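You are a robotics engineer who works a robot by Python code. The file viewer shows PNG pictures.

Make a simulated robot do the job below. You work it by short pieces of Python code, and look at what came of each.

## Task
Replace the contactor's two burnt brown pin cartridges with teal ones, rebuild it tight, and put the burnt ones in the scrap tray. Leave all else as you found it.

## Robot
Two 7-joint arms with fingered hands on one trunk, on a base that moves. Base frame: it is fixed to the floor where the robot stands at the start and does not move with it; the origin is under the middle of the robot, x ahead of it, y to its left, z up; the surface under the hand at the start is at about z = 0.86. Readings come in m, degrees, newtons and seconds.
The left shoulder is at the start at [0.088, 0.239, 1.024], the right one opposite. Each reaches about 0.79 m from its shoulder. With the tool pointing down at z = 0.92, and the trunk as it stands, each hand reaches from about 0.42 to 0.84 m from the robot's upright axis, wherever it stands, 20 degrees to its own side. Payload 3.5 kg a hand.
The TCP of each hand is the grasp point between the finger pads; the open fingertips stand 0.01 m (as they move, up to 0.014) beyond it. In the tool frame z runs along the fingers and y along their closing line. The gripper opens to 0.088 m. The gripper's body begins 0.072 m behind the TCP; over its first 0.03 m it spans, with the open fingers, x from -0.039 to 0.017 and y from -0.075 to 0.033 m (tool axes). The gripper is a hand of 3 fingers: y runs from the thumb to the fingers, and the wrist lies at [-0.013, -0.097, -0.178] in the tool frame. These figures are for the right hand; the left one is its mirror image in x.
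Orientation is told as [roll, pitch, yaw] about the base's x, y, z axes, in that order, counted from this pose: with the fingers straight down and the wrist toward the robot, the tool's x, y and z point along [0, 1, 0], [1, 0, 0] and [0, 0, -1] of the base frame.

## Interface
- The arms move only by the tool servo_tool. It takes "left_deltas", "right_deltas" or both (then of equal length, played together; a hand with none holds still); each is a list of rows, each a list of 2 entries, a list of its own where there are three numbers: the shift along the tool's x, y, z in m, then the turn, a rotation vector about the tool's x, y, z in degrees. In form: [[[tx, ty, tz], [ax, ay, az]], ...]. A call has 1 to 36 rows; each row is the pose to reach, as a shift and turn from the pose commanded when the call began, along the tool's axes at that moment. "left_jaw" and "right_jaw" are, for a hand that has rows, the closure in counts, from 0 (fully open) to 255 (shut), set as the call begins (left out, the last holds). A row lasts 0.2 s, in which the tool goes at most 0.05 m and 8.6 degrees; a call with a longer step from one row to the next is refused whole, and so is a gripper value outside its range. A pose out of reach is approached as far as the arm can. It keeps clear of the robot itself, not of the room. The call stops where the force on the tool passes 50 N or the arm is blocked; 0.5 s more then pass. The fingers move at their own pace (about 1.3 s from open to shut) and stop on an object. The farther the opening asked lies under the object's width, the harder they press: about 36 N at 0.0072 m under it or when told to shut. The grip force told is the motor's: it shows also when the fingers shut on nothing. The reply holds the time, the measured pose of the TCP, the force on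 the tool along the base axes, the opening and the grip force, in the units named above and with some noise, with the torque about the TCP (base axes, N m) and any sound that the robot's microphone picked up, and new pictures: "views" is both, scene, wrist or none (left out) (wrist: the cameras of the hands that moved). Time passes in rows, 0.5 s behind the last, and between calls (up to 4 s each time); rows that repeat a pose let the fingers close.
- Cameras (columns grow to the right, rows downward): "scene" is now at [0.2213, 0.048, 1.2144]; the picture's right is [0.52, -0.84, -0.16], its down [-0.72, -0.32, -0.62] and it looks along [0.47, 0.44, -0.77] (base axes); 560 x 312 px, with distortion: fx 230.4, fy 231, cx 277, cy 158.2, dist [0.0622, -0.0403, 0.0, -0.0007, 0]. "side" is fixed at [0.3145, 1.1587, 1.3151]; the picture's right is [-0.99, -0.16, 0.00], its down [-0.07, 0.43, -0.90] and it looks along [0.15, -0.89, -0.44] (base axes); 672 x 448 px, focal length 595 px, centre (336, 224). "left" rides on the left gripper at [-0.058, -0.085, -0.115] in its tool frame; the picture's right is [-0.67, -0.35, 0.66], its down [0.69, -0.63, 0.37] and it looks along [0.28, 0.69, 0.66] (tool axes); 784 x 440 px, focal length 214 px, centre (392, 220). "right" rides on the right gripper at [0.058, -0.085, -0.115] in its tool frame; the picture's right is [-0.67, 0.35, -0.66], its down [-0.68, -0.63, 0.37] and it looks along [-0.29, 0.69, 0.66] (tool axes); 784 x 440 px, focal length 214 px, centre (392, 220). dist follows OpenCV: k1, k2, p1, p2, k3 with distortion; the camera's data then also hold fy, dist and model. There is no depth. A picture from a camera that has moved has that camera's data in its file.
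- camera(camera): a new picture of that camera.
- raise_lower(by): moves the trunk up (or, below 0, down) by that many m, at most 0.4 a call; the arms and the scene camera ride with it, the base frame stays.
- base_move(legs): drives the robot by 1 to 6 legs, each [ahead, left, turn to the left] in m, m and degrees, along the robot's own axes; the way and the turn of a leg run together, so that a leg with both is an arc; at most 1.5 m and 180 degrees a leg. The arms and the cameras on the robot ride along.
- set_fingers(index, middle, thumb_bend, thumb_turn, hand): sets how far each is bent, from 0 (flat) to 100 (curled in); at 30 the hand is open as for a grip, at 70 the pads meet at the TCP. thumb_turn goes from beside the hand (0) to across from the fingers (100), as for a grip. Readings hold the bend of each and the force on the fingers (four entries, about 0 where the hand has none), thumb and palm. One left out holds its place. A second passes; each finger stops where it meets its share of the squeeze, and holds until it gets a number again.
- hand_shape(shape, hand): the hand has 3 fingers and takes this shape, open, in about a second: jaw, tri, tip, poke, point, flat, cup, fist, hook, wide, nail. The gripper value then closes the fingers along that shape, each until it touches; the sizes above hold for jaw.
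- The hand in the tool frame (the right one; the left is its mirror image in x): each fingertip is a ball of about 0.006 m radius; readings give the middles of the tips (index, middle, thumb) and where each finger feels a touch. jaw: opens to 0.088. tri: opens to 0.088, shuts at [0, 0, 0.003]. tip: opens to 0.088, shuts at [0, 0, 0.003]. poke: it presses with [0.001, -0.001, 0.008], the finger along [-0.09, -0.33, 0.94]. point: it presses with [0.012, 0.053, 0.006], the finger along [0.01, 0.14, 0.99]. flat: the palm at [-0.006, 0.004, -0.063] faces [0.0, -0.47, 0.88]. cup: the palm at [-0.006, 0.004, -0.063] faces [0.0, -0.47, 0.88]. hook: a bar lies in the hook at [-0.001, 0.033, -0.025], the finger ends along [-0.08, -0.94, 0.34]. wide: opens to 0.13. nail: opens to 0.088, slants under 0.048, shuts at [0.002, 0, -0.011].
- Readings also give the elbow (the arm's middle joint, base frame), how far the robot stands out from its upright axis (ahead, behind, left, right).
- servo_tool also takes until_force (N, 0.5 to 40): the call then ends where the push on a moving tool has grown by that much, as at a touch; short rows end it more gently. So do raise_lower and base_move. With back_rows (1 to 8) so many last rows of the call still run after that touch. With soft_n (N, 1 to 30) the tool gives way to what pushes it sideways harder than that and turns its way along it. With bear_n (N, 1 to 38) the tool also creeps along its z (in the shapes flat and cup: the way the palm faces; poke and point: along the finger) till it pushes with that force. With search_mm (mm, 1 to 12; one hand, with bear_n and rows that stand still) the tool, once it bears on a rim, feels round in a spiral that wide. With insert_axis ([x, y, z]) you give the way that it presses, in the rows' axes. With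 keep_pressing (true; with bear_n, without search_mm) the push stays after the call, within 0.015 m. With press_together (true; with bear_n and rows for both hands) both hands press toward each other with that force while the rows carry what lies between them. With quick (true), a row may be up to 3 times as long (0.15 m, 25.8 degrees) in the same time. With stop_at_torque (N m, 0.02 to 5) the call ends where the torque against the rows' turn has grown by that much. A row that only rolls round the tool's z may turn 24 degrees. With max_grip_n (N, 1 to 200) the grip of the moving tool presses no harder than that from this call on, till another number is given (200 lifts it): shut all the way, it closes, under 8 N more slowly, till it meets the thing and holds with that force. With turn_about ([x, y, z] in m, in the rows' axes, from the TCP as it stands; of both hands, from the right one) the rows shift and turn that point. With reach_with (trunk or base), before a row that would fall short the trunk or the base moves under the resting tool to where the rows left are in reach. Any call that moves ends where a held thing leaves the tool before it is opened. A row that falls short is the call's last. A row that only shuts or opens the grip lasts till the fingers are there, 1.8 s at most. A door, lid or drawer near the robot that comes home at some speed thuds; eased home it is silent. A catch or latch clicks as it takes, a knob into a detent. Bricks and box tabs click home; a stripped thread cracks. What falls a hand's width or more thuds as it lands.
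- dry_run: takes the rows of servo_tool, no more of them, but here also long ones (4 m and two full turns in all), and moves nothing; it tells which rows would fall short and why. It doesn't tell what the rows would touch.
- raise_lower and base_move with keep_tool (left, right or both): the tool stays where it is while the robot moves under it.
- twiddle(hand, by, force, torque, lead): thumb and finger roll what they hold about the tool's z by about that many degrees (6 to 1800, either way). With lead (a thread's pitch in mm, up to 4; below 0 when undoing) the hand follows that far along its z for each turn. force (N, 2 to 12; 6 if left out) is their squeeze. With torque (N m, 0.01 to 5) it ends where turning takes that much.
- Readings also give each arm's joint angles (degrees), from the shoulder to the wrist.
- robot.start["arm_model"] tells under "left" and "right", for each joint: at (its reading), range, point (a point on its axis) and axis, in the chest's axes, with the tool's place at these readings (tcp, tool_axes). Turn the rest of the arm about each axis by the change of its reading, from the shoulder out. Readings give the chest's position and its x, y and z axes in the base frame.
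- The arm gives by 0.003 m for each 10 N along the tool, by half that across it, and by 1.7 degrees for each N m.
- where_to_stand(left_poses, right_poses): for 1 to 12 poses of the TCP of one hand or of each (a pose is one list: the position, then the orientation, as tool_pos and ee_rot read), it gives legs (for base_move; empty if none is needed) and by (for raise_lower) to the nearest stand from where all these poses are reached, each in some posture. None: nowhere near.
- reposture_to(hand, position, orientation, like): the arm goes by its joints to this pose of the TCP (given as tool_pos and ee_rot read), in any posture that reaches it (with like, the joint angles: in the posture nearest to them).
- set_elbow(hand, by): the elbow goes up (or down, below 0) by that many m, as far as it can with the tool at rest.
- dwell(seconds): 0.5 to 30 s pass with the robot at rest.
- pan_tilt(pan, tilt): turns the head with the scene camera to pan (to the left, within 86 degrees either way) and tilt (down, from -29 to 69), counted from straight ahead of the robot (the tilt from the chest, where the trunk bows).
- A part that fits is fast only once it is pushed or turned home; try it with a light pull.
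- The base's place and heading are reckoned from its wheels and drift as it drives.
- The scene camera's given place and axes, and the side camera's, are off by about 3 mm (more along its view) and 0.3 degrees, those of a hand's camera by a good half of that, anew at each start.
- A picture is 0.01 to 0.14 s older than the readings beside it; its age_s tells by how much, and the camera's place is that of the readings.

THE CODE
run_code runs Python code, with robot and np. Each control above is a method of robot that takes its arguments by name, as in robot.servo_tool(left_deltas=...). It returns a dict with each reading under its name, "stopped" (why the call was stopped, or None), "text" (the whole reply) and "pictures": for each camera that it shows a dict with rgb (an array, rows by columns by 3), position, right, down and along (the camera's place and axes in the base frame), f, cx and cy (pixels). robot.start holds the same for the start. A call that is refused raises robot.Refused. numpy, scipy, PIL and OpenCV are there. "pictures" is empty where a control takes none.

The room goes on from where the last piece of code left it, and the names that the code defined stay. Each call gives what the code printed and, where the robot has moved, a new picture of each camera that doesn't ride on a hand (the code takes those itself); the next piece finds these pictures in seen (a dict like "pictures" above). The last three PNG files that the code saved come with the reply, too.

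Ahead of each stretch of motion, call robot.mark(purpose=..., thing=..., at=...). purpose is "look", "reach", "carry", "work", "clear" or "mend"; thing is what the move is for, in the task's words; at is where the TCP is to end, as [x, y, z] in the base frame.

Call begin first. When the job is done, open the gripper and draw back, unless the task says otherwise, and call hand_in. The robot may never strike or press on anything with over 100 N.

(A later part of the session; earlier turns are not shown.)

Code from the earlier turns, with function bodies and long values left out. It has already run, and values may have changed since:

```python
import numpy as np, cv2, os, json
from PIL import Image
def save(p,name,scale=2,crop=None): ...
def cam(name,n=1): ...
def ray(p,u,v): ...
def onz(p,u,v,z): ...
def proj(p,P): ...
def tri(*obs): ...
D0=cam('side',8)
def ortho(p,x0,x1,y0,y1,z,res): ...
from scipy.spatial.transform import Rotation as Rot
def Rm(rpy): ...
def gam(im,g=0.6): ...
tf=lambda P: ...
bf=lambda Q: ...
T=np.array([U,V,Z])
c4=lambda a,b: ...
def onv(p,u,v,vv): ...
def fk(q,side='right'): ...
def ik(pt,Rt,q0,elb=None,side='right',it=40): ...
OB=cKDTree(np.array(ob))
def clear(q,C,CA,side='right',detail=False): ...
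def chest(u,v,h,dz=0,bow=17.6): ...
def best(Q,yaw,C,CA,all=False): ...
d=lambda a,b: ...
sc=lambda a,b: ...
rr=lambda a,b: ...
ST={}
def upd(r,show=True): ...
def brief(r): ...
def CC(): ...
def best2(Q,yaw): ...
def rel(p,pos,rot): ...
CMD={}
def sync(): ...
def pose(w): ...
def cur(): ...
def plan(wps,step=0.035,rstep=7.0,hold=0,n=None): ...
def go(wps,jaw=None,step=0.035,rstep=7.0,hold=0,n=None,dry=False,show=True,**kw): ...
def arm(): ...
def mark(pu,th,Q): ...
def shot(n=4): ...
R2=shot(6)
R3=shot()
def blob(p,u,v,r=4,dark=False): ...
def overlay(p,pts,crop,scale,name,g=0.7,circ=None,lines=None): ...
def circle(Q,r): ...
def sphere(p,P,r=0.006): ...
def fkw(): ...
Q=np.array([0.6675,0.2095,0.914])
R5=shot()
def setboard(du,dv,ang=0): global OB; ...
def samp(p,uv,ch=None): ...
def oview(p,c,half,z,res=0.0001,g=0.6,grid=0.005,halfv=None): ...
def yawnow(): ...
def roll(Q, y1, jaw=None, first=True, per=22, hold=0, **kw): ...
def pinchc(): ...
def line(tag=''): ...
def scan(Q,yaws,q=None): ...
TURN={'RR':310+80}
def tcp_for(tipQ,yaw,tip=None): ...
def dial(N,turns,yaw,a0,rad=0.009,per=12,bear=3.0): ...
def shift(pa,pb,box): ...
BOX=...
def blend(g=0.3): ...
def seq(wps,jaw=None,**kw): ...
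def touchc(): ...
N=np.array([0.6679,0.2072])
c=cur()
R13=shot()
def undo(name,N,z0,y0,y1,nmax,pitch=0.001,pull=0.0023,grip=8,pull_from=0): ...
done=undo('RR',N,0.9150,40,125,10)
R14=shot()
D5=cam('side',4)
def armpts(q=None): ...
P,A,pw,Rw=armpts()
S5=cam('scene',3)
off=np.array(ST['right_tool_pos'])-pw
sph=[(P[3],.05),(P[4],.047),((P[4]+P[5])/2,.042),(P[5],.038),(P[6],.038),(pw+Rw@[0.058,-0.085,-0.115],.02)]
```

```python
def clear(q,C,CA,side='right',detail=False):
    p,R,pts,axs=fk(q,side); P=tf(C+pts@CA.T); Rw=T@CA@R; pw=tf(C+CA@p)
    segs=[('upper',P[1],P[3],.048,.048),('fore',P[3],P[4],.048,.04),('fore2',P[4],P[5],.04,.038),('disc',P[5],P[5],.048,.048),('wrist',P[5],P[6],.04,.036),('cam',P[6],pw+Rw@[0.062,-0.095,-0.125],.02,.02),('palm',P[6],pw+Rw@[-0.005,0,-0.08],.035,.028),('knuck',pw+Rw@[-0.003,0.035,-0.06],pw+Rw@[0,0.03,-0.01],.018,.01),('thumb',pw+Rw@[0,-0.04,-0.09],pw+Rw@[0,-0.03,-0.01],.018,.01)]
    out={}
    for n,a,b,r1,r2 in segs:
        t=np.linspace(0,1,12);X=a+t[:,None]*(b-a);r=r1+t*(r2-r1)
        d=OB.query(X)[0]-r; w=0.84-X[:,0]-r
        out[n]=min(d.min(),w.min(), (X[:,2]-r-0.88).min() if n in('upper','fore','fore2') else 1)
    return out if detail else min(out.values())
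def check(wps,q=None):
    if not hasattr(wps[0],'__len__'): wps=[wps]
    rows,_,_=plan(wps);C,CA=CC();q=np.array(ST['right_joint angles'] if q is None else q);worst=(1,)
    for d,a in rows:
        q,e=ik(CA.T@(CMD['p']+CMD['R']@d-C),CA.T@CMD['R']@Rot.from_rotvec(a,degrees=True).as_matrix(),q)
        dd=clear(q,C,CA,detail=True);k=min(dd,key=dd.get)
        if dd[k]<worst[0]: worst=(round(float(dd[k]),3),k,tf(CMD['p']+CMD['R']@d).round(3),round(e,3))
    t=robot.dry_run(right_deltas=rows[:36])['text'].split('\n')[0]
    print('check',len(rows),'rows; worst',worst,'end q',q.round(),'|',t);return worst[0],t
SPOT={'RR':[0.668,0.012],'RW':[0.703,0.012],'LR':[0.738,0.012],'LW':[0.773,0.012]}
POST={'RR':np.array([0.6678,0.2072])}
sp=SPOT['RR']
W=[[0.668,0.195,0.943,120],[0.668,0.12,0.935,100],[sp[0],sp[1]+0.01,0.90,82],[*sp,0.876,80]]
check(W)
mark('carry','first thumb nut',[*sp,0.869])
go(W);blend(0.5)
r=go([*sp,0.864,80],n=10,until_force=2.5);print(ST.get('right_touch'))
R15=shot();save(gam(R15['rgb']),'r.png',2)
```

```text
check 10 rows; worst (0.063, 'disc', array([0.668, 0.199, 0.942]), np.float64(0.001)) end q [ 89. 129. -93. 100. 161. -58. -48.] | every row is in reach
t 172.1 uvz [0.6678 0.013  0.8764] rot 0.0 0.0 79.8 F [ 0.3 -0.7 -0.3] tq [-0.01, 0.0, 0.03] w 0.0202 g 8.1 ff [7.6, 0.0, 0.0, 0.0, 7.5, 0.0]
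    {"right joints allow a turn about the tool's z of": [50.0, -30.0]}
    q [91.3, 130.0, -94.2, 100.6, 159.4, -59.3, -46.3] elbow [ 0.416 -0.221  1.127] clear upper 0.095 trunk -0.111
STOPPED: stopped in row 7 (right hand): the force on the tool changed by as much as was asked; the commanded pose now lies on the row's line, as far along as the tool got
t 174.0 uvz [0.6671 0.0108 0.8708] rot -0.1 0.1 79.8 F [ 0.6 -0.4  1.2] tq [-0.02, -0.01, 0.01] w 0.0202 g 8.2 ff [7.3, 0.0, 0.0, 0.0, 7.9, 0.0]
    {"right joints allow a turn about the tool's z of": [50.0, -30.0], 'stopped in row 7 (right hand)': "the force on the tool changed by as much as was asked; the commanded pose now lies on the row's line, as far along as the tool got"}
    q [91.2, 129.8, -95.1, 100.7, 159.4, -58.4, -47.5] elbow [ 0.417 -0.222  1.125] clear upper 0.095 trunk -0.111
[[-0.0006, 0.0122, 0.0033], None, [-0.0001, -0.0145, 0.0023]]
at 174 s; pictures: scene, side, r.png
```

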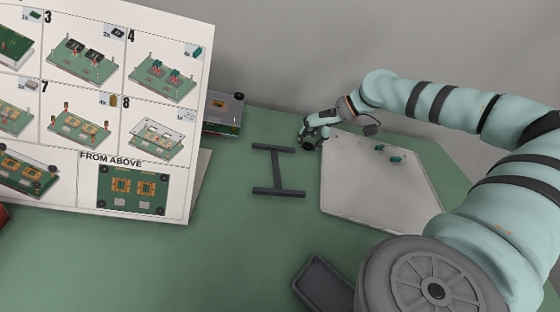

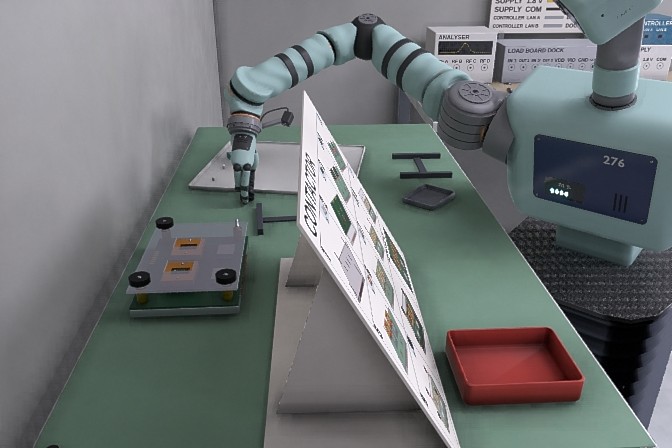

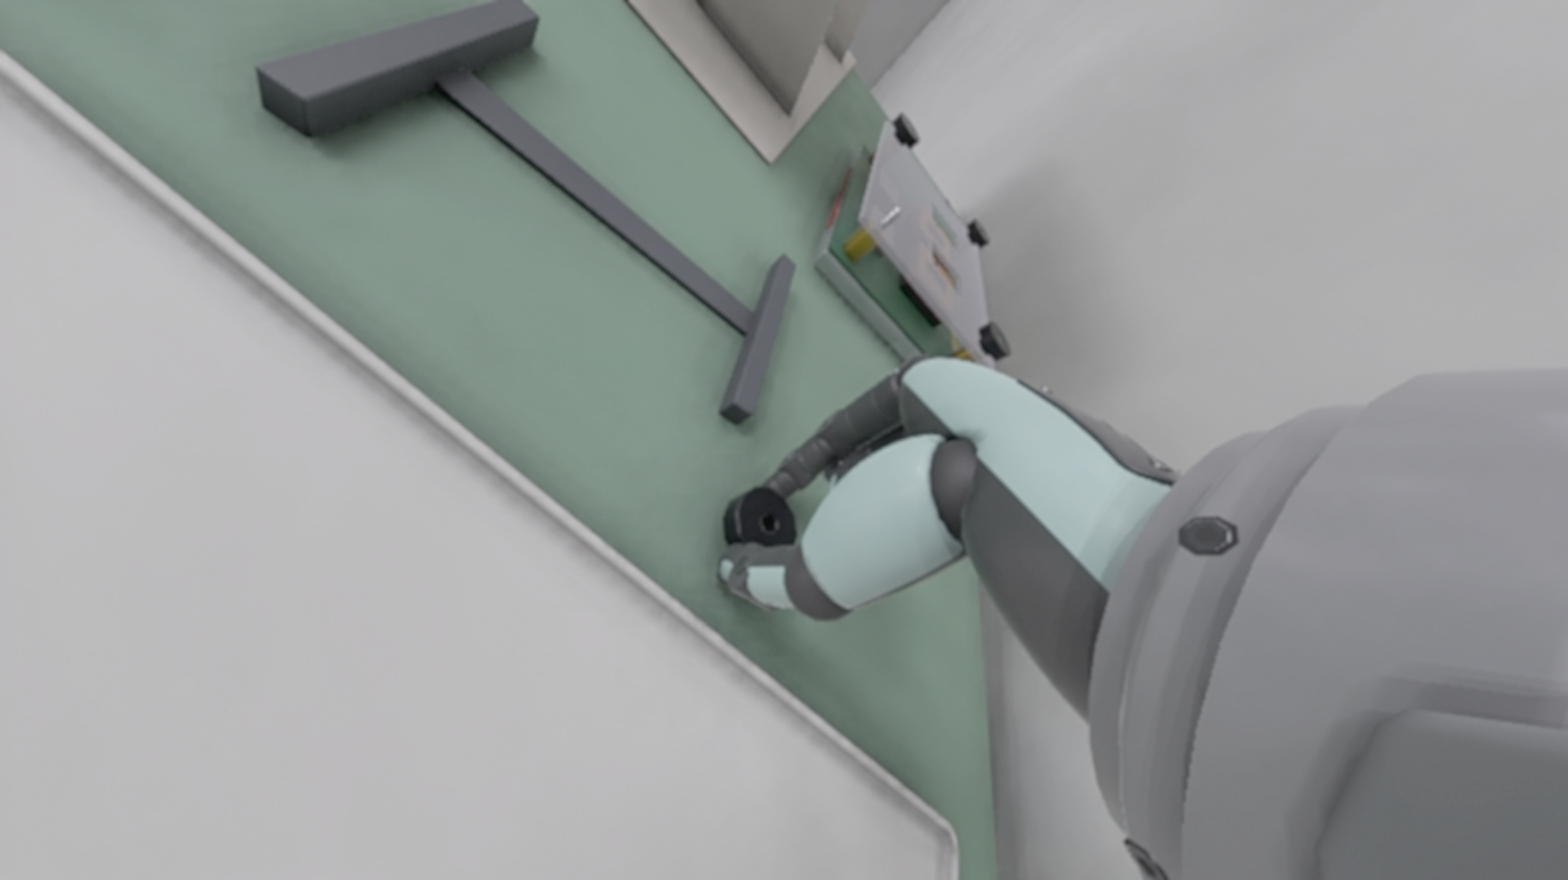

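```python
PARK={'RR':np.r_[tf(ST['right_tool_pos']),80]}
qq=[88,100,-70,89,151,-73,-29]
print('RW');scan([0.7798,0.208,0.915],[95,85,75,60,40,20,0,-10,-20],q=qq)
print('LR');scan([0.667,0.378,0.915],[125,115,105,90,75,65,55,45],q=[79,67,-37,69,115,-86,5])
print('LW');scan([0.779,0.378,0.915],[75,65,55,45,30,15,0,-15],q=[91,61,-45,40,100,-78,14])
```

```text
RW
95 [ 93.  82. -70.  48. 156. -91. -36.] 0.0 disc -0.009
85 [ 92.  87. -72.  58. 150. -80. -27.] 0.0 disc 0.008
75 [ 93.  90. -74.  65. 142. -71. -17.] 0.0 disc 0.025
60 [ 96.  94. -79.  74. 128. -62.   3.] 0.0 knuck 0.022
40 [101.  95. -84.  82. 109. -61.  37.] 0.0 knuck 0.013
20 [105.  94. -88.  86.  97. -71.  70.] 0.0 knuck 0.008
0 [108.  89. -90.  86.  96. -85.  97.] 0.0 knuck 0.007
-10 [110.  86. -92.  84.  98. -93. 110.] 0.0 knuck 0.008
-20 [ 111.   83.  -94.   81.  101. -101.  121.] 0.0 knuck 0.01
LR
125 [  91.   54.  -37.   44.  139. -115.  -28.] 0.0 disc 0.059
115 [  87.   58.  -37.   54.  133. -105.  -20.] 0.0 disc 0.073
105 [ 85.  61. -38.  62. 127. -97. -11.] 0.0 upper 0.08
90 [ 83.  65. -40.  72. 118. -87.   5.] 0.0 cam 0.057
75 [ 83.  69. -44.  80. 108. -81.  24.] 0.0 cam 0.029
65 [ 84.  70. -47.  84. 101. -81.  38.] 0.0 cam 0.011
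55 [ 86.  71. -50.  87.  96. -83.  53.] 0.0 cam 0.001
45 [ 88.  70. -53.  88.  92. -87.  67.] 0.0 disc 0.008
LW
75 [ 96.  53. -41.  31. 110. -86.  -9.] 0.0 disc 0.026
65 [ 93.  57. -44.  42. 105. -82.   7.] 0.0 knuck 0.025
55 [ 92.  60. -48.  49.  99. -79.  22.] 0.0 knuck 0.02
45 [ 93.  61. -52.  53.  94. -79.  37.] 0.0 knuck 0.016
30 [ 95.  60. -57.  56.  88. -83.  59.] 0.0 knuck 0.011
15 [ 98.  58. -60.  55.  85. -91.  78.] 0.0 knuck 0.008
0 [ 101.   53.  -63.   49.   84. -100.   95.] 0.0 knuck 0.008
-15 [ 104.   47.  -66.   38.   85. -107.  108.] 0.0 knuck 0.01
at 174 s; pictures: none, as the robot has not moved
```

```python
c=cur()
mark('clear','first thumb nut',[c[0],c[1],0.89])
seq([None],jaw=148)
W=[[c[0],c[1]+0.003,0.892,78],[0.73,0.11,0.935,45],[0.7798,0.208,0.935,10]]
check(W)
mark('reach','second thumb nut',[0.7798,0.208,0.915])
go(W);blend(0.5)
R16=shot();D5=cam('side',4)
Image.fromarray(oview(R16,[0.78,0.21],0.035,0.9145,g=0.45)).save('r.png')
save(gam(R16['rgb']),'l.png',2)
save(D5,'a.png',5,(110,90,300,300))
```

```text
check 13 rows; worst (0.007, 'knuck', array([0.78 , 0.208, 0.935]), np.float64(0.0)) end q [ 86.  89. -57.  85.  95. -91.  84.] | every row is in reach
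t 178.6 uvz [0.7791 0.2091 0.9332] rot 0.1 0.2 10.1 F [-0.4 -0.  -0.2] tq [-0.02, -0.03, -0.05] w 0.0379 g 0.0 ff [0.0, 0.0, 0.1, 0.0, 0.1, 0.1]
    {"right joints allow a turn about the tool's z of": [90.0, -100.0]}
    q [85.5, 90.1, -56.2, 86.0, 95.3, -91.3, 84.3] elbow [ 0.542 -0.069  1.075] clear knuck 0.009 trunk -0.111
at 179 s; pictures: scene, side, r.png, l.png, a.png
```

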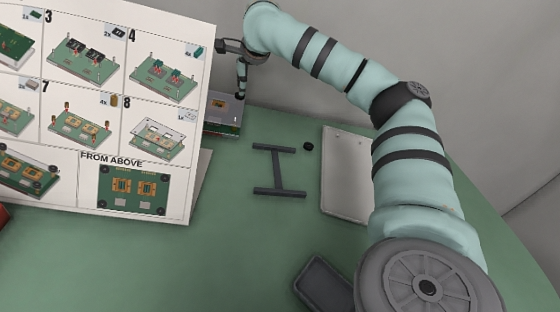

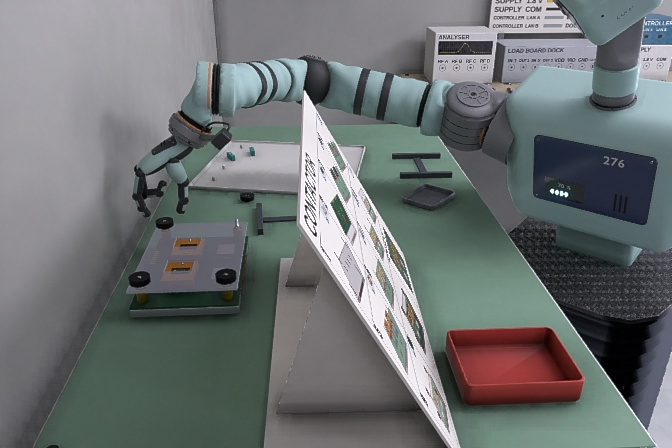

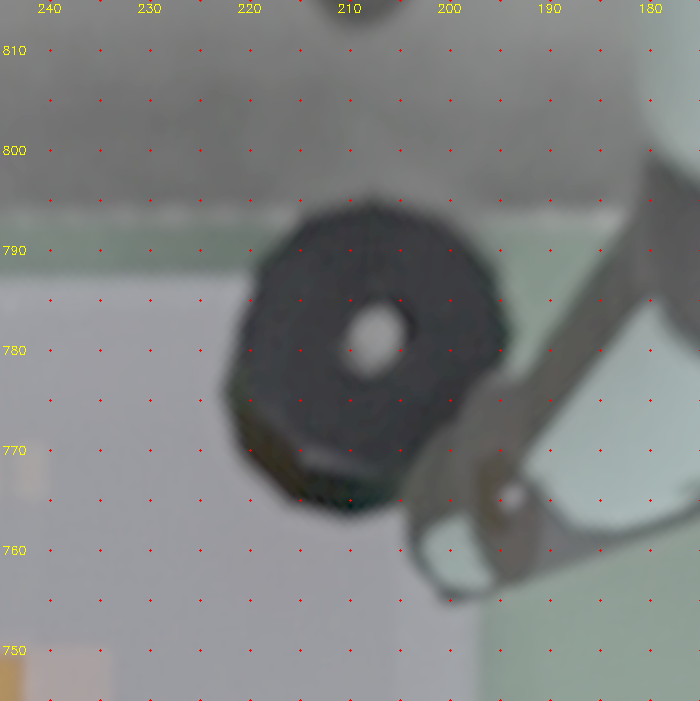

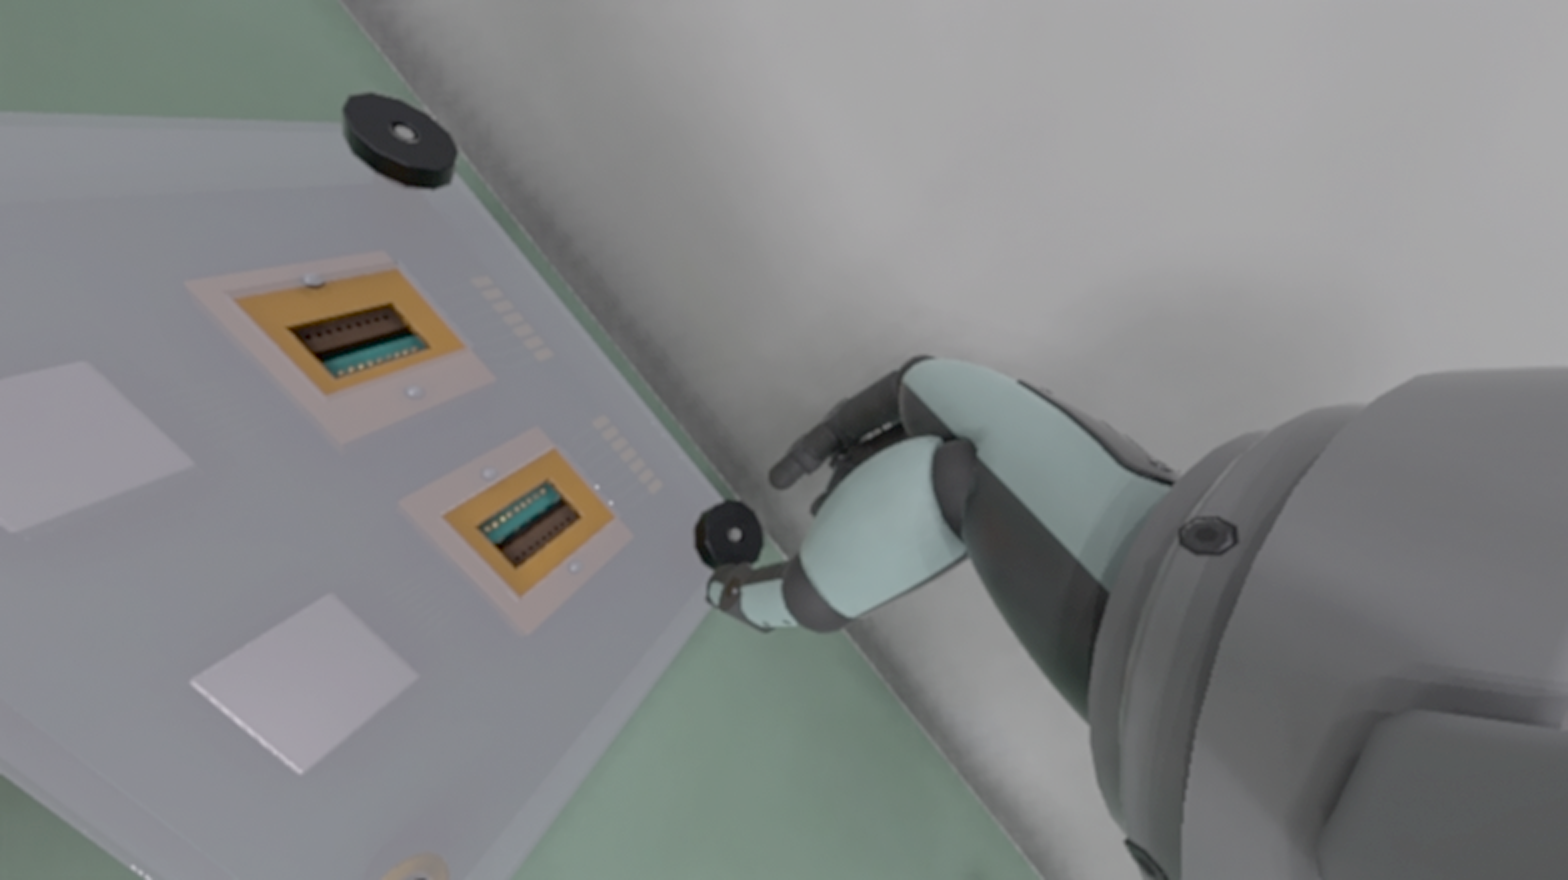

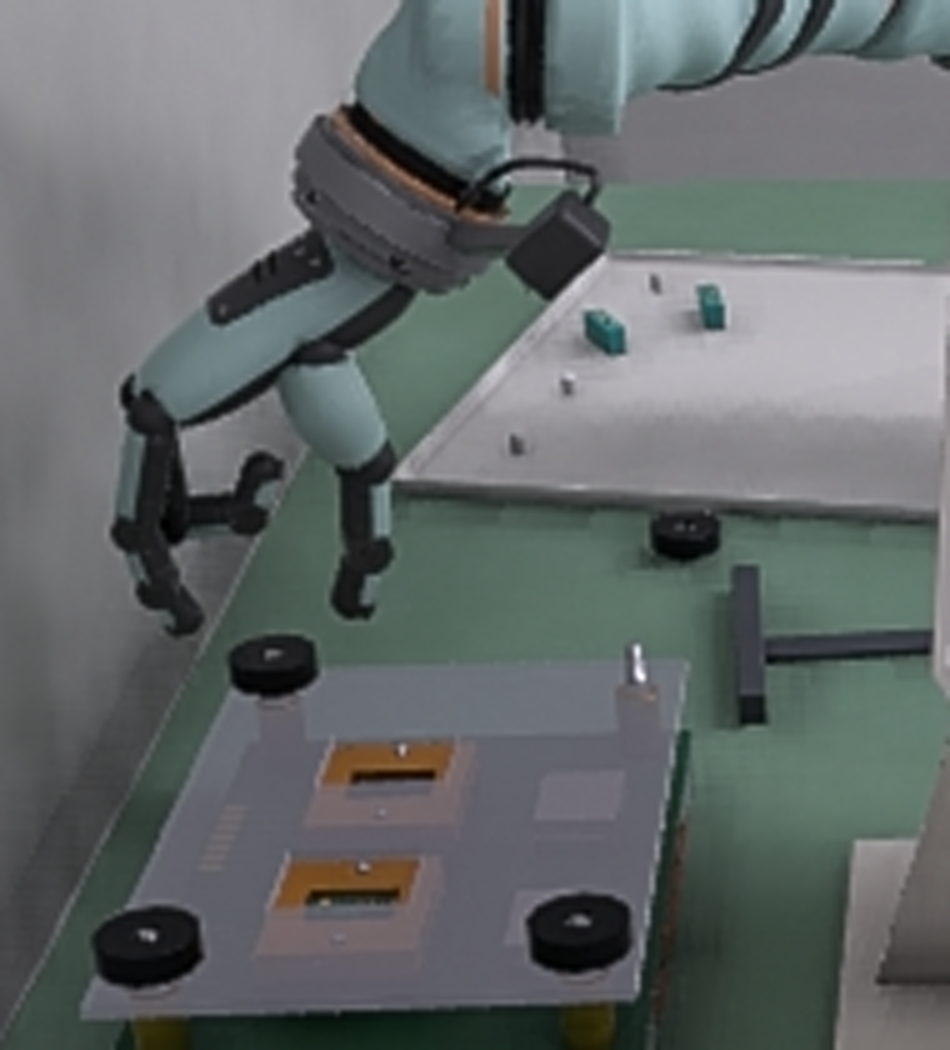

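```python
N=np.array([0.7802,0.2078]);TURN['RW']=0
go([*N,0.9148,6],step=0.008,show=False);blend();line()
mark('work','second thumb nut',[*N,0.915])
seq([None,None],jaw=255,max_grip_n=15);line();print(touchc())
for y in (8,10,13,17):
    seq([[*N,0.9148,y]]);line(str(y));print(ST['right_wrist_torque'],ST.get('right_touch'))
D5=cam('side',3);print({k:shift(D0,D5,b) for k,b in BOX.items() if k in('LW','LR','guide')})
```

```text
t 179.8 [0.7803 0.2085 0.9157] [-0.1, 0.0] 6.1 F [-0.7  0.1  0.3] tz 0.02 w 0.0379 g 0.1 pc [0.78   0.2076 0.9129]
 t 181.5 [0.7801 0.2083 0.9159] [-0.2, -0.1] 6.1 F [ 0.1 -0.8  1.2] tz 0.03 w 0.0229 g 10.4 pc [0.7791 0.208  0.9135]
[ 0.0008 -0.0004  0.0027]
8 t 182.2 [0.7804 0.2081 0.9157] [0.0, -0.1] 8.2 F [-0.3 -0.   1. ] tz 0.0 w 0.0214 g 12.4 pc [0.7792 0.2079 0.913 ]
[-0.02, 0.02, 0.0] [[-0.0007, 0.0128, 0.0029], None, [0.0009, -0.0141, 0.0018]]
10 t 182.9 [0.7806 0.2082 0.9157] [-0.2, 0.1] 10.1 F [-1.8  0.7 -0.2] tz 0.02 w 0.0215 g 15.1 pc [0.7791 0.2079 0.9134]
[0.0, 0.03, 0.02] [[-0.0011, 0.0125, 0.0029], None, [0.0013, -0.0135, 0.0023]]
13 t 183.4 [0.7805 0.208  0.9158] [-0.3, 0.1] 12.9 F [0.1 0.3 0.2] tz -0.02 w 0.0217 g 14.6 pc [0.7786 0.2082 0.9135]
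[-0.02, -0.02, -0.02] [[-0.0012, 0.0123, 0.0032], None, [0.0014, -0.014, 0.0016]]
17 t 183.9 [0.7804 0.208  0.9158] [-0.1, -0.4] 16.9 F [-0.4 -0.1 -0.5] tz -0.04 w 0.0218 g 14.5 pc [0.7786 0.2085 0.913 ]
[-0.02, 0.02, -0.04] [[0.0001, 0.0115, 0.0032], None, [0.0024, -0.0141, 0.0026]]
{'LW': array([ 0.05, -0.02], dtype=float32), 'LR': array([ 0.04, -0.29], dtype=float32), 'guide': array([-0.21, -0.19], dtype=float32)}
at 184 s; pictures: scene, side
```

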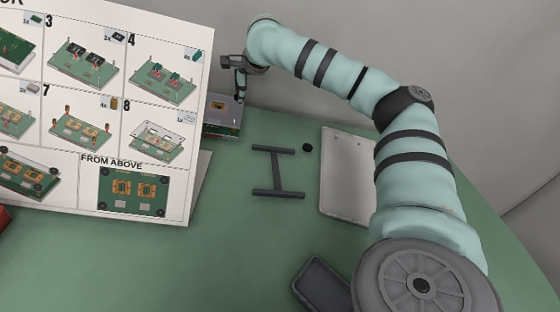

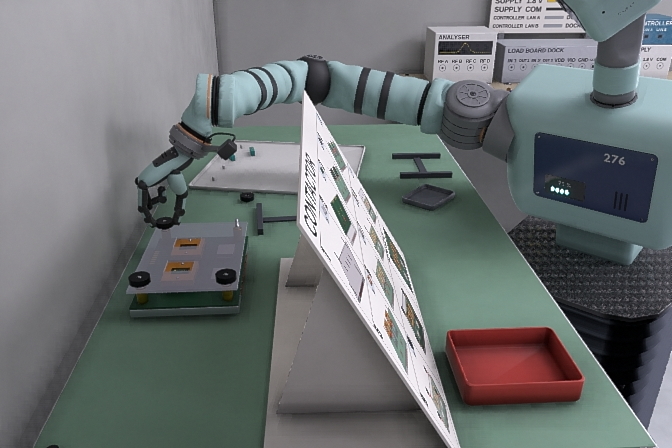

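```python
ims=[oview(shot(3),[0.7812,0.2075],0.02,0.9145,g=0.45)]
for y in (27,40,60,76):
    seq([[*N,0.9149,y]]);line(str(y));print(ST['right_wrist_torque'],ST.get('right_touch'))
    ims.append(oview(shot(3),[0.7812,0.2075],0.02,0.9145,g=0.45))
TURN['RW']=70;arm()
Image.fromarray(np.hstack(ims)).save('r.png')
D5=cam('side',3);print({k:shift(D0,D5,b) for k,b in BOX.items() if k in('LW','LR','guide')})
```

```text
27 t 184.4 [0.78   0.208  0.9159] [-0.1, -0.3] 27.1 F [-0.5  0.   1.1] tz -0.08 w 0.0216 g 15.1 pc [0.779  0.209  0.9132]
[-0.03, 0.09, -0.08] [[0.0003, 0.0132, 0.0029], None, [0.002, -0.0143, 0.0033]]
40 t 185.0 [0.7812 0.2082 0.9158] [-0.2, 0.1] 40.4 F [ 1.4  0.2 -0.5] tz -0.05 w 0.0217 g 14.7 pc [0.7805 0.2085 0.9128]
[0.02, 0.01, -0.05] [[-0.0007, 0.0126, 0.0027], None, [0.0009, -0.0127, 0.0024]]
60 t 185.6 [0.7793 0.2077 0.9159] [0.1, -0.3] 60.2 F [ 0.3  0.8 -1.1] tz -0.05 w 0.0237 g 15.5 pc [0.778  0.2078 0.9133]
[0.04, 0.0, -0.05] [[0.0019, 0.013, 0.0031], None, [0.0003, -0.0123, 0.0019]]
76 t 186.3 [0.7797 0.2078 0.9158] [0.1, -0.4] 76.2 F [-0.1  1.  -0.1] tz -0.02 w 0.0237 g 15.0 pc [0.7784 0.2076 0.9132]
[0.0, 0.0, -0.02] [[0.0016, 0.0135, 0.0032], None, [-0.0006, -0.0126, 0.0021]]
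    q [73.5, 86.3, -43.1, 64.3, 133.0, -80.6, -11.3] elbow [ 0.546 -0.069  1.047] clear disc 0.024 trunk -0.111
{'LW': array([ 0.05, -0.03], dtype=float32), 'LR': array([ 0.07, -0.27], dtype=float32), 'guide': array([-0.16, -0.17], dtype=float32)}
at 186 s; pictures: scene, side, r.png
```

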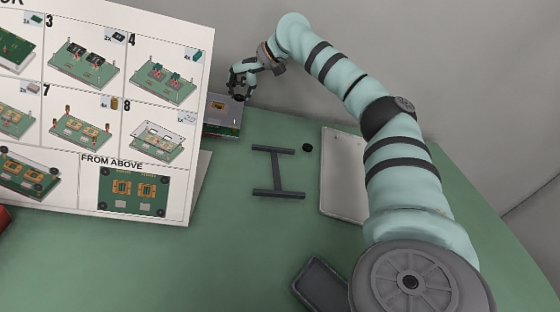

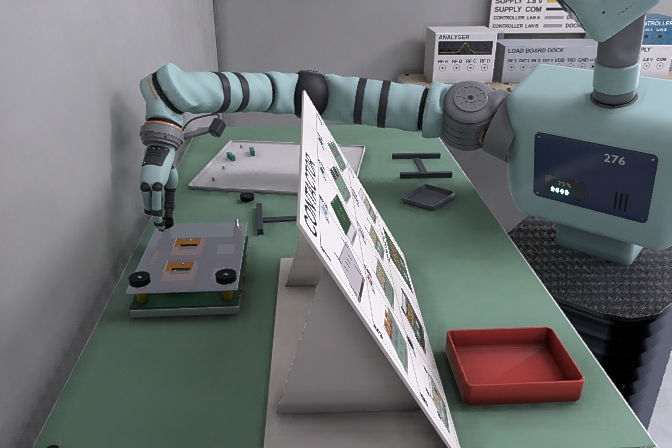

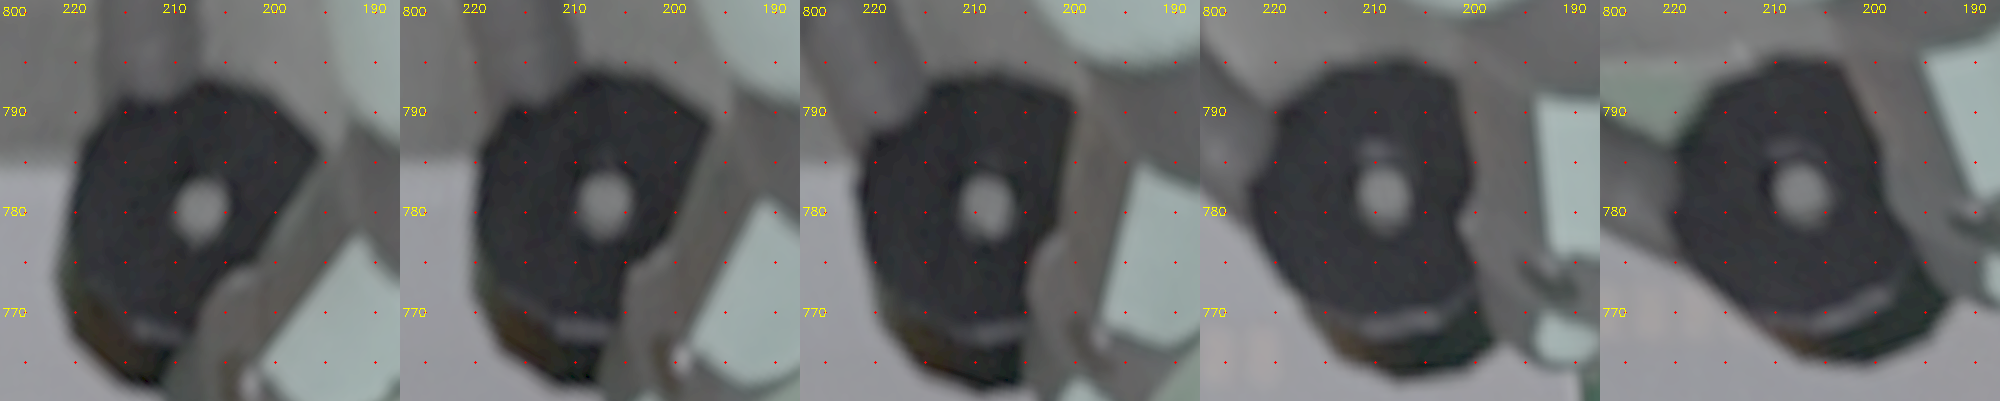

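```python
N=np.array([0.7797,0.2078])
done=undo('RW',N,0.9150,0,76,10,pull_from=1280);print(done);arm()
D5=cam('side',3);print({k:shift(D0,D5,b) for k,b in BOX.items() if k in('LW','LR','guide')})
```

```text
146 t 190.8 [0.7801 0.2078 0.9151] F [1.6 1.6 1.2] w 0.0219 tz -0.01 [ 0.     -0.      0.0021]
222 t 195.5 [0.7785 0.2082 0.9152] F [-2.   0.3  0.6] w 0.022 tz -0.06 [-0.0006 -0.0001  0.0029]
298 t 200.2 [0.7807 0.2078 0.9154] F [ 1.1  1.3 -0.7] w 0.0202 tz -0.05 [0.0011 0.0004 0.0028]
374 t 204.8 [0.7803 0.2077 0.9154] F [ 1.4 -0.9  1.8] w 0.0231 tz -0.03 [ 0.0002 -0.0005  0.0027]
450 t 209.5 [0.7798 0.208  0.9149] F [0.1 0.7 0.8] w 0.0204 tz -0.03 [ 0.0005 -0.0003  0.0029]
526 t 214.8 [0.7801 0.2084 0.9167] F [-0.2  0.8  0.5] w 0.0188 tz -0.01 [-0.0006 -0.0014  0.0029]
602 t 219.6 [0.7798 0.2072 0.9174] F [-1.2 -0.1  0.1] w 0.0215 tz -0.01 [0.0006 0.0002 0.0029]
678 t 223.8 [0.7804 0.2079 0.9171] F [ 0.8  0.1 -0.6] w 0.0217 tz -0.04 [-0.0002 -0.0001  0.0034]
754 t 228.8 [0.7798 0.2083 0.9169] F [-0.4  0.3  0.1] w 0.0222 tz -0.02 [ 0.0006 -0.0003  0.0026]
830 t 233.8 [0.779  0.2084 0.9164] F [ 1.  -0.9  1.2] w 0.0202 tz -0.07 [-0.0005 -0.0003  0.0027]
on
    q [82.1, 88.9, -56.6, 64.6, 138.1, -77.2, -13.7] elbow [ 0.544 -0.07   1.065] clear disc 0.025 trunk -0.111
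{'LW': array([ 0.05, -0.01], dtype=float32), 'LR': array([ 0.07, -0.28], dtype=float32), 'guide': array([-0.17, -0.18], dtype=float32)}
at 234 s; pictures: scene, side
```

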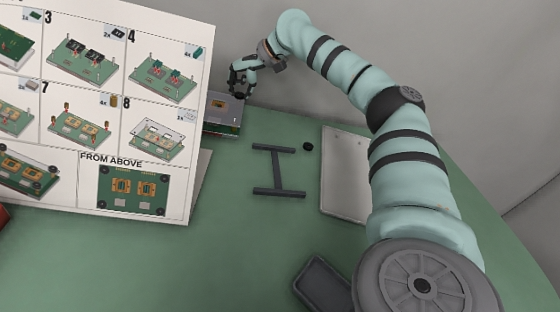

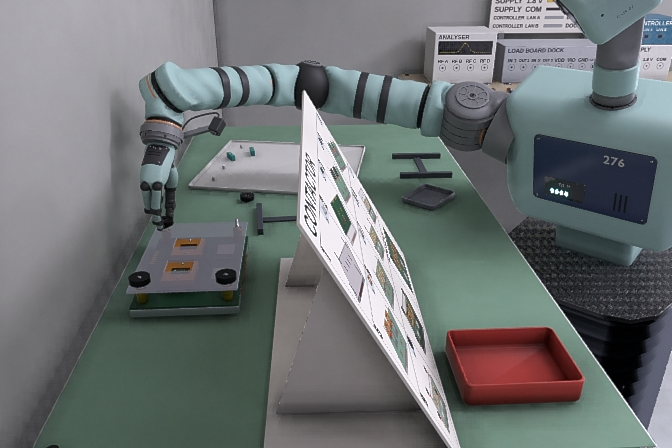

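```python
if done=='on':
    done=undo('RW',N,0.9150,0,76,12,pull_from=1280);print(done);arm()
D5=cam('side',3);print({k:shift(D0,D5,b) for k,b in BOX.items() if k in('LW','LR','guide')})
R17=shot();save(gam(R17['rgb']),'r.png',6,(315,205,435,325))
```

```text
906 t 238.8 [0.7771 0.2084 0.917 ] F [-1.5  1.2  0.8] w 0.0216 tz -0.08 [-0.0009 -0.0004  0.003 ]
982 t 243.6 [0.7788 0.2079 0.9167] F [0.7 1.1 1.2] w 0.0182 tz -0.08 [ 0.0004 -0.0011  0.0034]
1058 t 248.5 [0.7806 0.2088 0.9177] F [2.  1.8 0.2] w 0.0178 tz -0.03 [ 0.     -0.0007  0.0027]
1134 t 252.8 [0.7806 0.2076 0.9186] F [0.1 0.9 0.6] w 0.02 tz -0.06 [ 0.0003 -0.0009  0.003 ]
1210 t 257.7 [0.7797 0.209  0.9179] F [ 0.2  1.6 -0.2] w 0.018 tz -0.03 [ 0.0003 -0.0019  0.0034]
1286 t 263.2 [0.7813 0.208  0.9203] F [-1.8 -0.4 -1.9] w 0.0208 tz -0.04 [ 0.0007 -0.0019  0.004 ]
1362 t 268.6 [0.78   0.2083 0.9189] F [ 1.2  2.2 -2.1] w 0.0178 tz -0.01 [ 0.0007 -0.0008  0.0034]
1438 t 273.7 [0.7792 0.2082 0.9191] F [-1.2  0.6 -3.5] w 0.0208 tz -0.02 [ 0.0006 -0.0004  0.0029]
1514 t 279.1 [0.78   0.2076 0.9203] F [-0.   0.4 -2.4] w 0.0216 tz -0.02 [ 0.0015 -0.0009  0.0022]
1590 t 284.9 [0.778  0.2082 0.9207] F [-3.7 -0.5 -0.7] w 0.0232 tz -0.02 [-0.0002  0.      0.0033]
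  lift t 287.4 [0.78   0.2074 0.9345] [0.1, 0.2] 76.0 F [-0.7  0.3 -0.8] tz -0.02 w 0.0209 g 3.5 pc [0.78   0.2077 0.9312]
free
    q [89.1, 90.2, -63.2, 64.0, 140.4, -78.4, -13.2] elbow [ 0.543 -0.063  1.076] clear disc 0.024 trunk -0.109
{'LW': array([ 0.11, -0.01], dtype=float32), 'LR': array([ 0.05, -0.34], dtype=float32), 'guide': array([-0.28, -0.17], dtype=float32)}
at 287 s; pictures: scene, side, r.png
```

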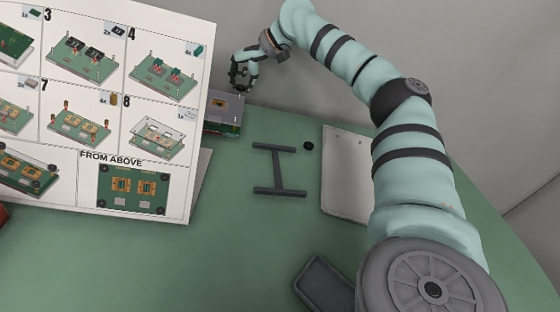

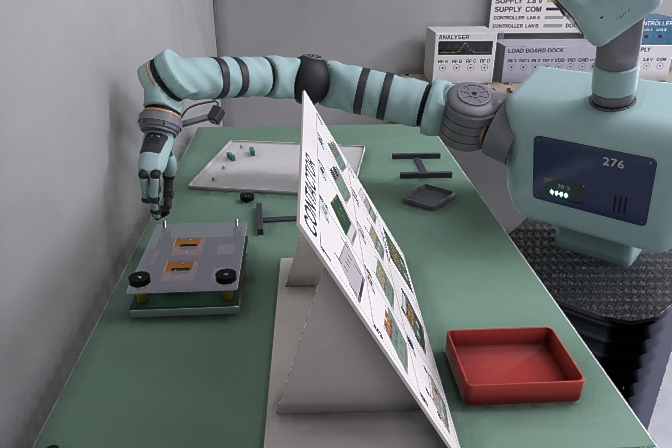

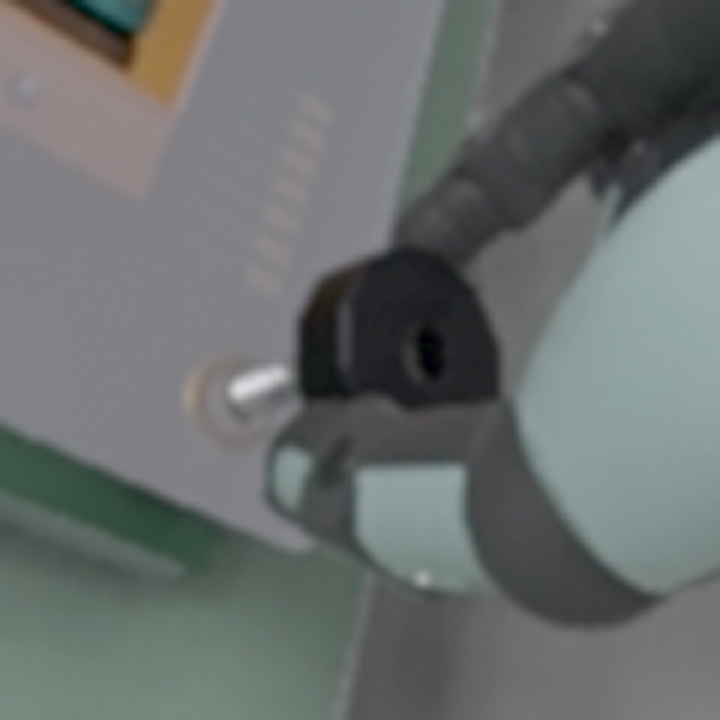

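```python
print(ST.get('right_touch'),ST['right_finger forces'],ST['chest position'])
POST['RW']=N.copy()
def park(name,W):
    sp=SPOT[name];W=W+[[sp[0],sp[1]+0.012,0.90,80],[*sp,0.8765,80]]
    w,t=check(W);assert w>0.0 and t.startswith('every')
    mark('carry','thumb nut',[*sp,0.871])
    go(W,jaw=255,max_grip_n=8);blend(0.5)
    r=go([*sp,0.866,80],n=8,until_force=2.5);print(ST.get('right_touch'))
    PARK[name]=np.r_[tf(ST['right_tool_pos']),80]
park('RW',[[0.776,0.198,0.941,76],[0.745,0.12,0.935,78]])
R18=shot();save(gam(R18['rgb']),'r.png',5,(280,160,450,330))
```

```text
[[-0.0024, 0.0138, 0.0047], None, [-0.0027, -0.0131, 0.0035]] [2.8, 0.0, 0.0, 0.0, 2.7, 0.0] [0.0141, 0.1359, 1.0204]
check 9 rows; worst (0.029, 'disc', array([0.774, 0.193, 0.941]), np.float64(0.0)) end q [ 97. 124. -98.  90. 161. -64. -47.] | every row is in reach
t 289.7 uvz [0.7013 0.0119 0.8781] rot 0.2 0.3 80.2 F [-0.1  0.4  0. ] tq [0.0, -0.02, 0.05] w 0.0231 g 4.3 ff [3.1, 0.1, 0.1, 0.0, 2.9, 0.0]
    {"right joints allow a turn about the tool's z of": [50.0, -10.0]}
    q [86.0, 124.4, -90.2, 90.8, 165.1, -63.2, -49.5] elbow [ 0.443 -0.199  1.128] clear upper 0.092 trunk -0.109
STOPPED: stopped in row 6 (right hand): the force on the tool changed by as much as was asked; the commanded pose now lies on the row's line, as far along as the tool got
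t 291.4 uvz [0.7038 0.0129 0.8709] rot 0.2 0.3 80.2 F [0.1 0.6 0.1] tq [-0.02, 0.03, 0.01] w 0.0219 g 4.8 ff [4.5, 0.0, 0.0, 0.0, 4.4, 0.1]
    {"right joints allow a turn about the tool's z of": [50.0, -10.0], 'stopped in row 6 (right hand)': "the force on the tool changed by as much as was asked; the commanded pose now lies on the row's line, as far along as the tool got"}
    q [86.9, 123.8, -91.6, 90.4, 164.9, -62.6, -50.0] elbow [ 0.445 -0.197  1.12 ] clear upper 0.092 trunk -0.109
[[-0.0009, 0.0138, 0.0032], None, [-0.0007, -0.0119, 0.0021]]
at 291 s; pictures: scene, side, r.png
```

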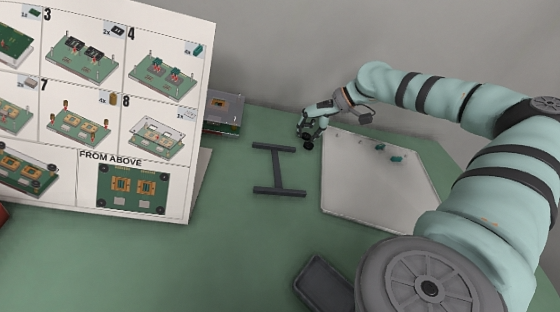

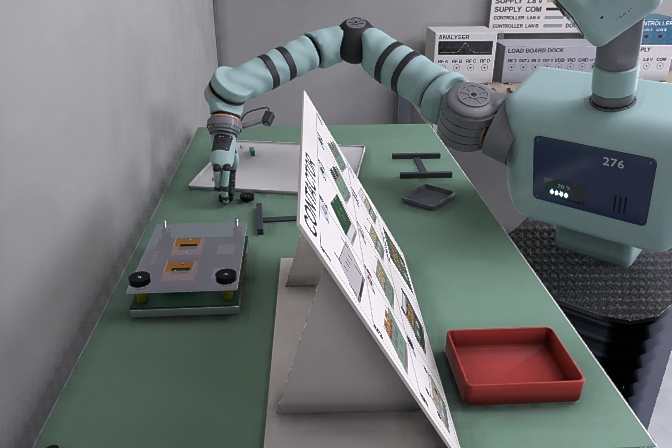

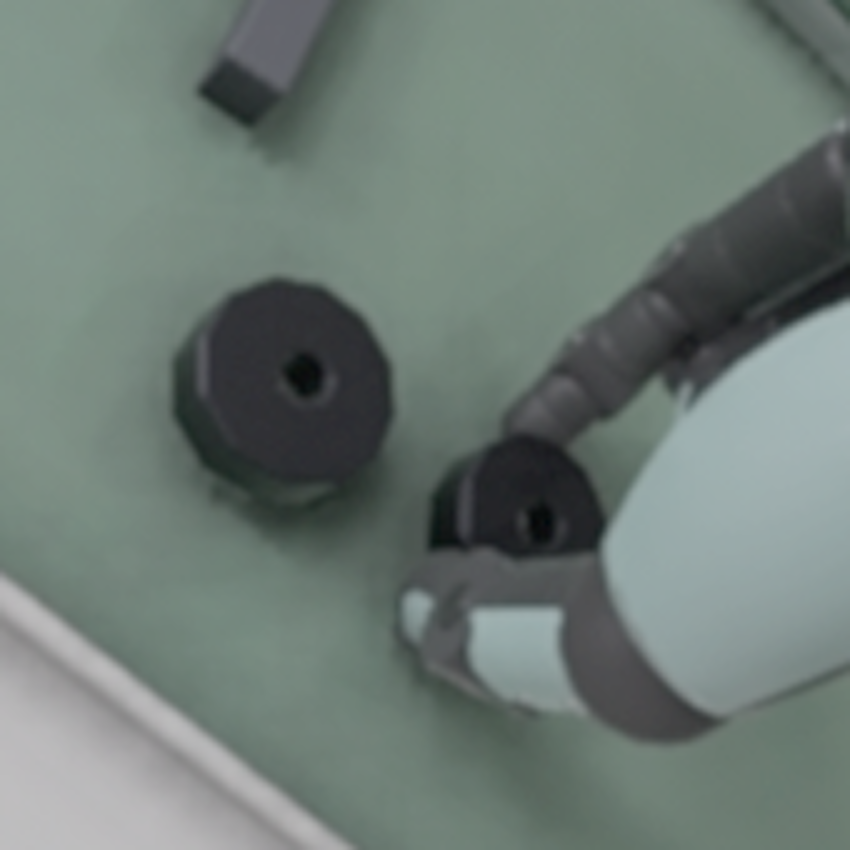

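```python
c=cur()
mark('clear','second thumb nut',[c[0],c[1],0.89])
seq([None],jaw=148)
W=[[c[0],c[1]+0.003,0.892,78],[0.705,0.13,0.94,86],[0.695,0.27,0.945,98]]
W2=[[0.6675,0.378,0.935,105]]
w,t=check(W+W2)
mark('reach','third thumb nut',[0.667,0.378,0.915])
go(W);blend(0.4)
R19=shot()
w,t=check(W2)
if w>0.03:
    go(W2);blend(0.5)
    R20=shot();Image.fromarray(oview(R20,[0.667,0.378],0.035,0.9145,g=0.45)).save('r.png')
save(gam(R19['rgb']),'l.png',2)
```

```text
check 15 rows; worst (0.071, 'disc', array([0.696, 0.263, 0.945]), np.float64(0.0)) end q [105.  70. -76.  62. 148. -81. -23.] | every row is in reach
t 295.4 uvz [0.6956 0.2683 0.9478] rot -0.2 -0.3 97.8 F [ 1.4 -0.3  0.6] tq [0.02, 0.0, 0.02] w 0.0363 g 0.1 ff [0.0, 0.0, 0.0, 0.0, 0.0, 0.0]
    {"right joints allow a turn about the tool's z of": [170.0, -40.0]}
    q [97.1, 88.6, -70.5, 75.6, 148.3, -80.3, -20.9] elbow [ 0.542 -0.054  1.093] clear disc 0.074 trunk -0.109
check 5 rows; worst (0.073, 'fore2', array([0.667, 0.378, 0.935]), np.float64(0.0)) end q [102.  69. -72.  61. 145. -82. -21.] | every row is in reach
t 297.0 uvz [0.6676 0.3771 0.9361] rot 0.0 0.1 105.0 F [-0.7  0.3 -0.5] tq [-0.02, 0.02, -0.03] w 0.0363 g 0.2 ff [0.0, 0.0, 0.1, 0.0, 0.0, 0.0]
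    {"right joints allow a turn about the tool's z of": [170.0, -30.0]}
    q [103.5, 70.9, -73.6, 64.0, 146.1, -81.4, -20.8] elbow [0.552 0.039 1.079] clear cam 0.069 trunk -0.109
at 297 s; pictures: scene, side, r.png, l.png
```

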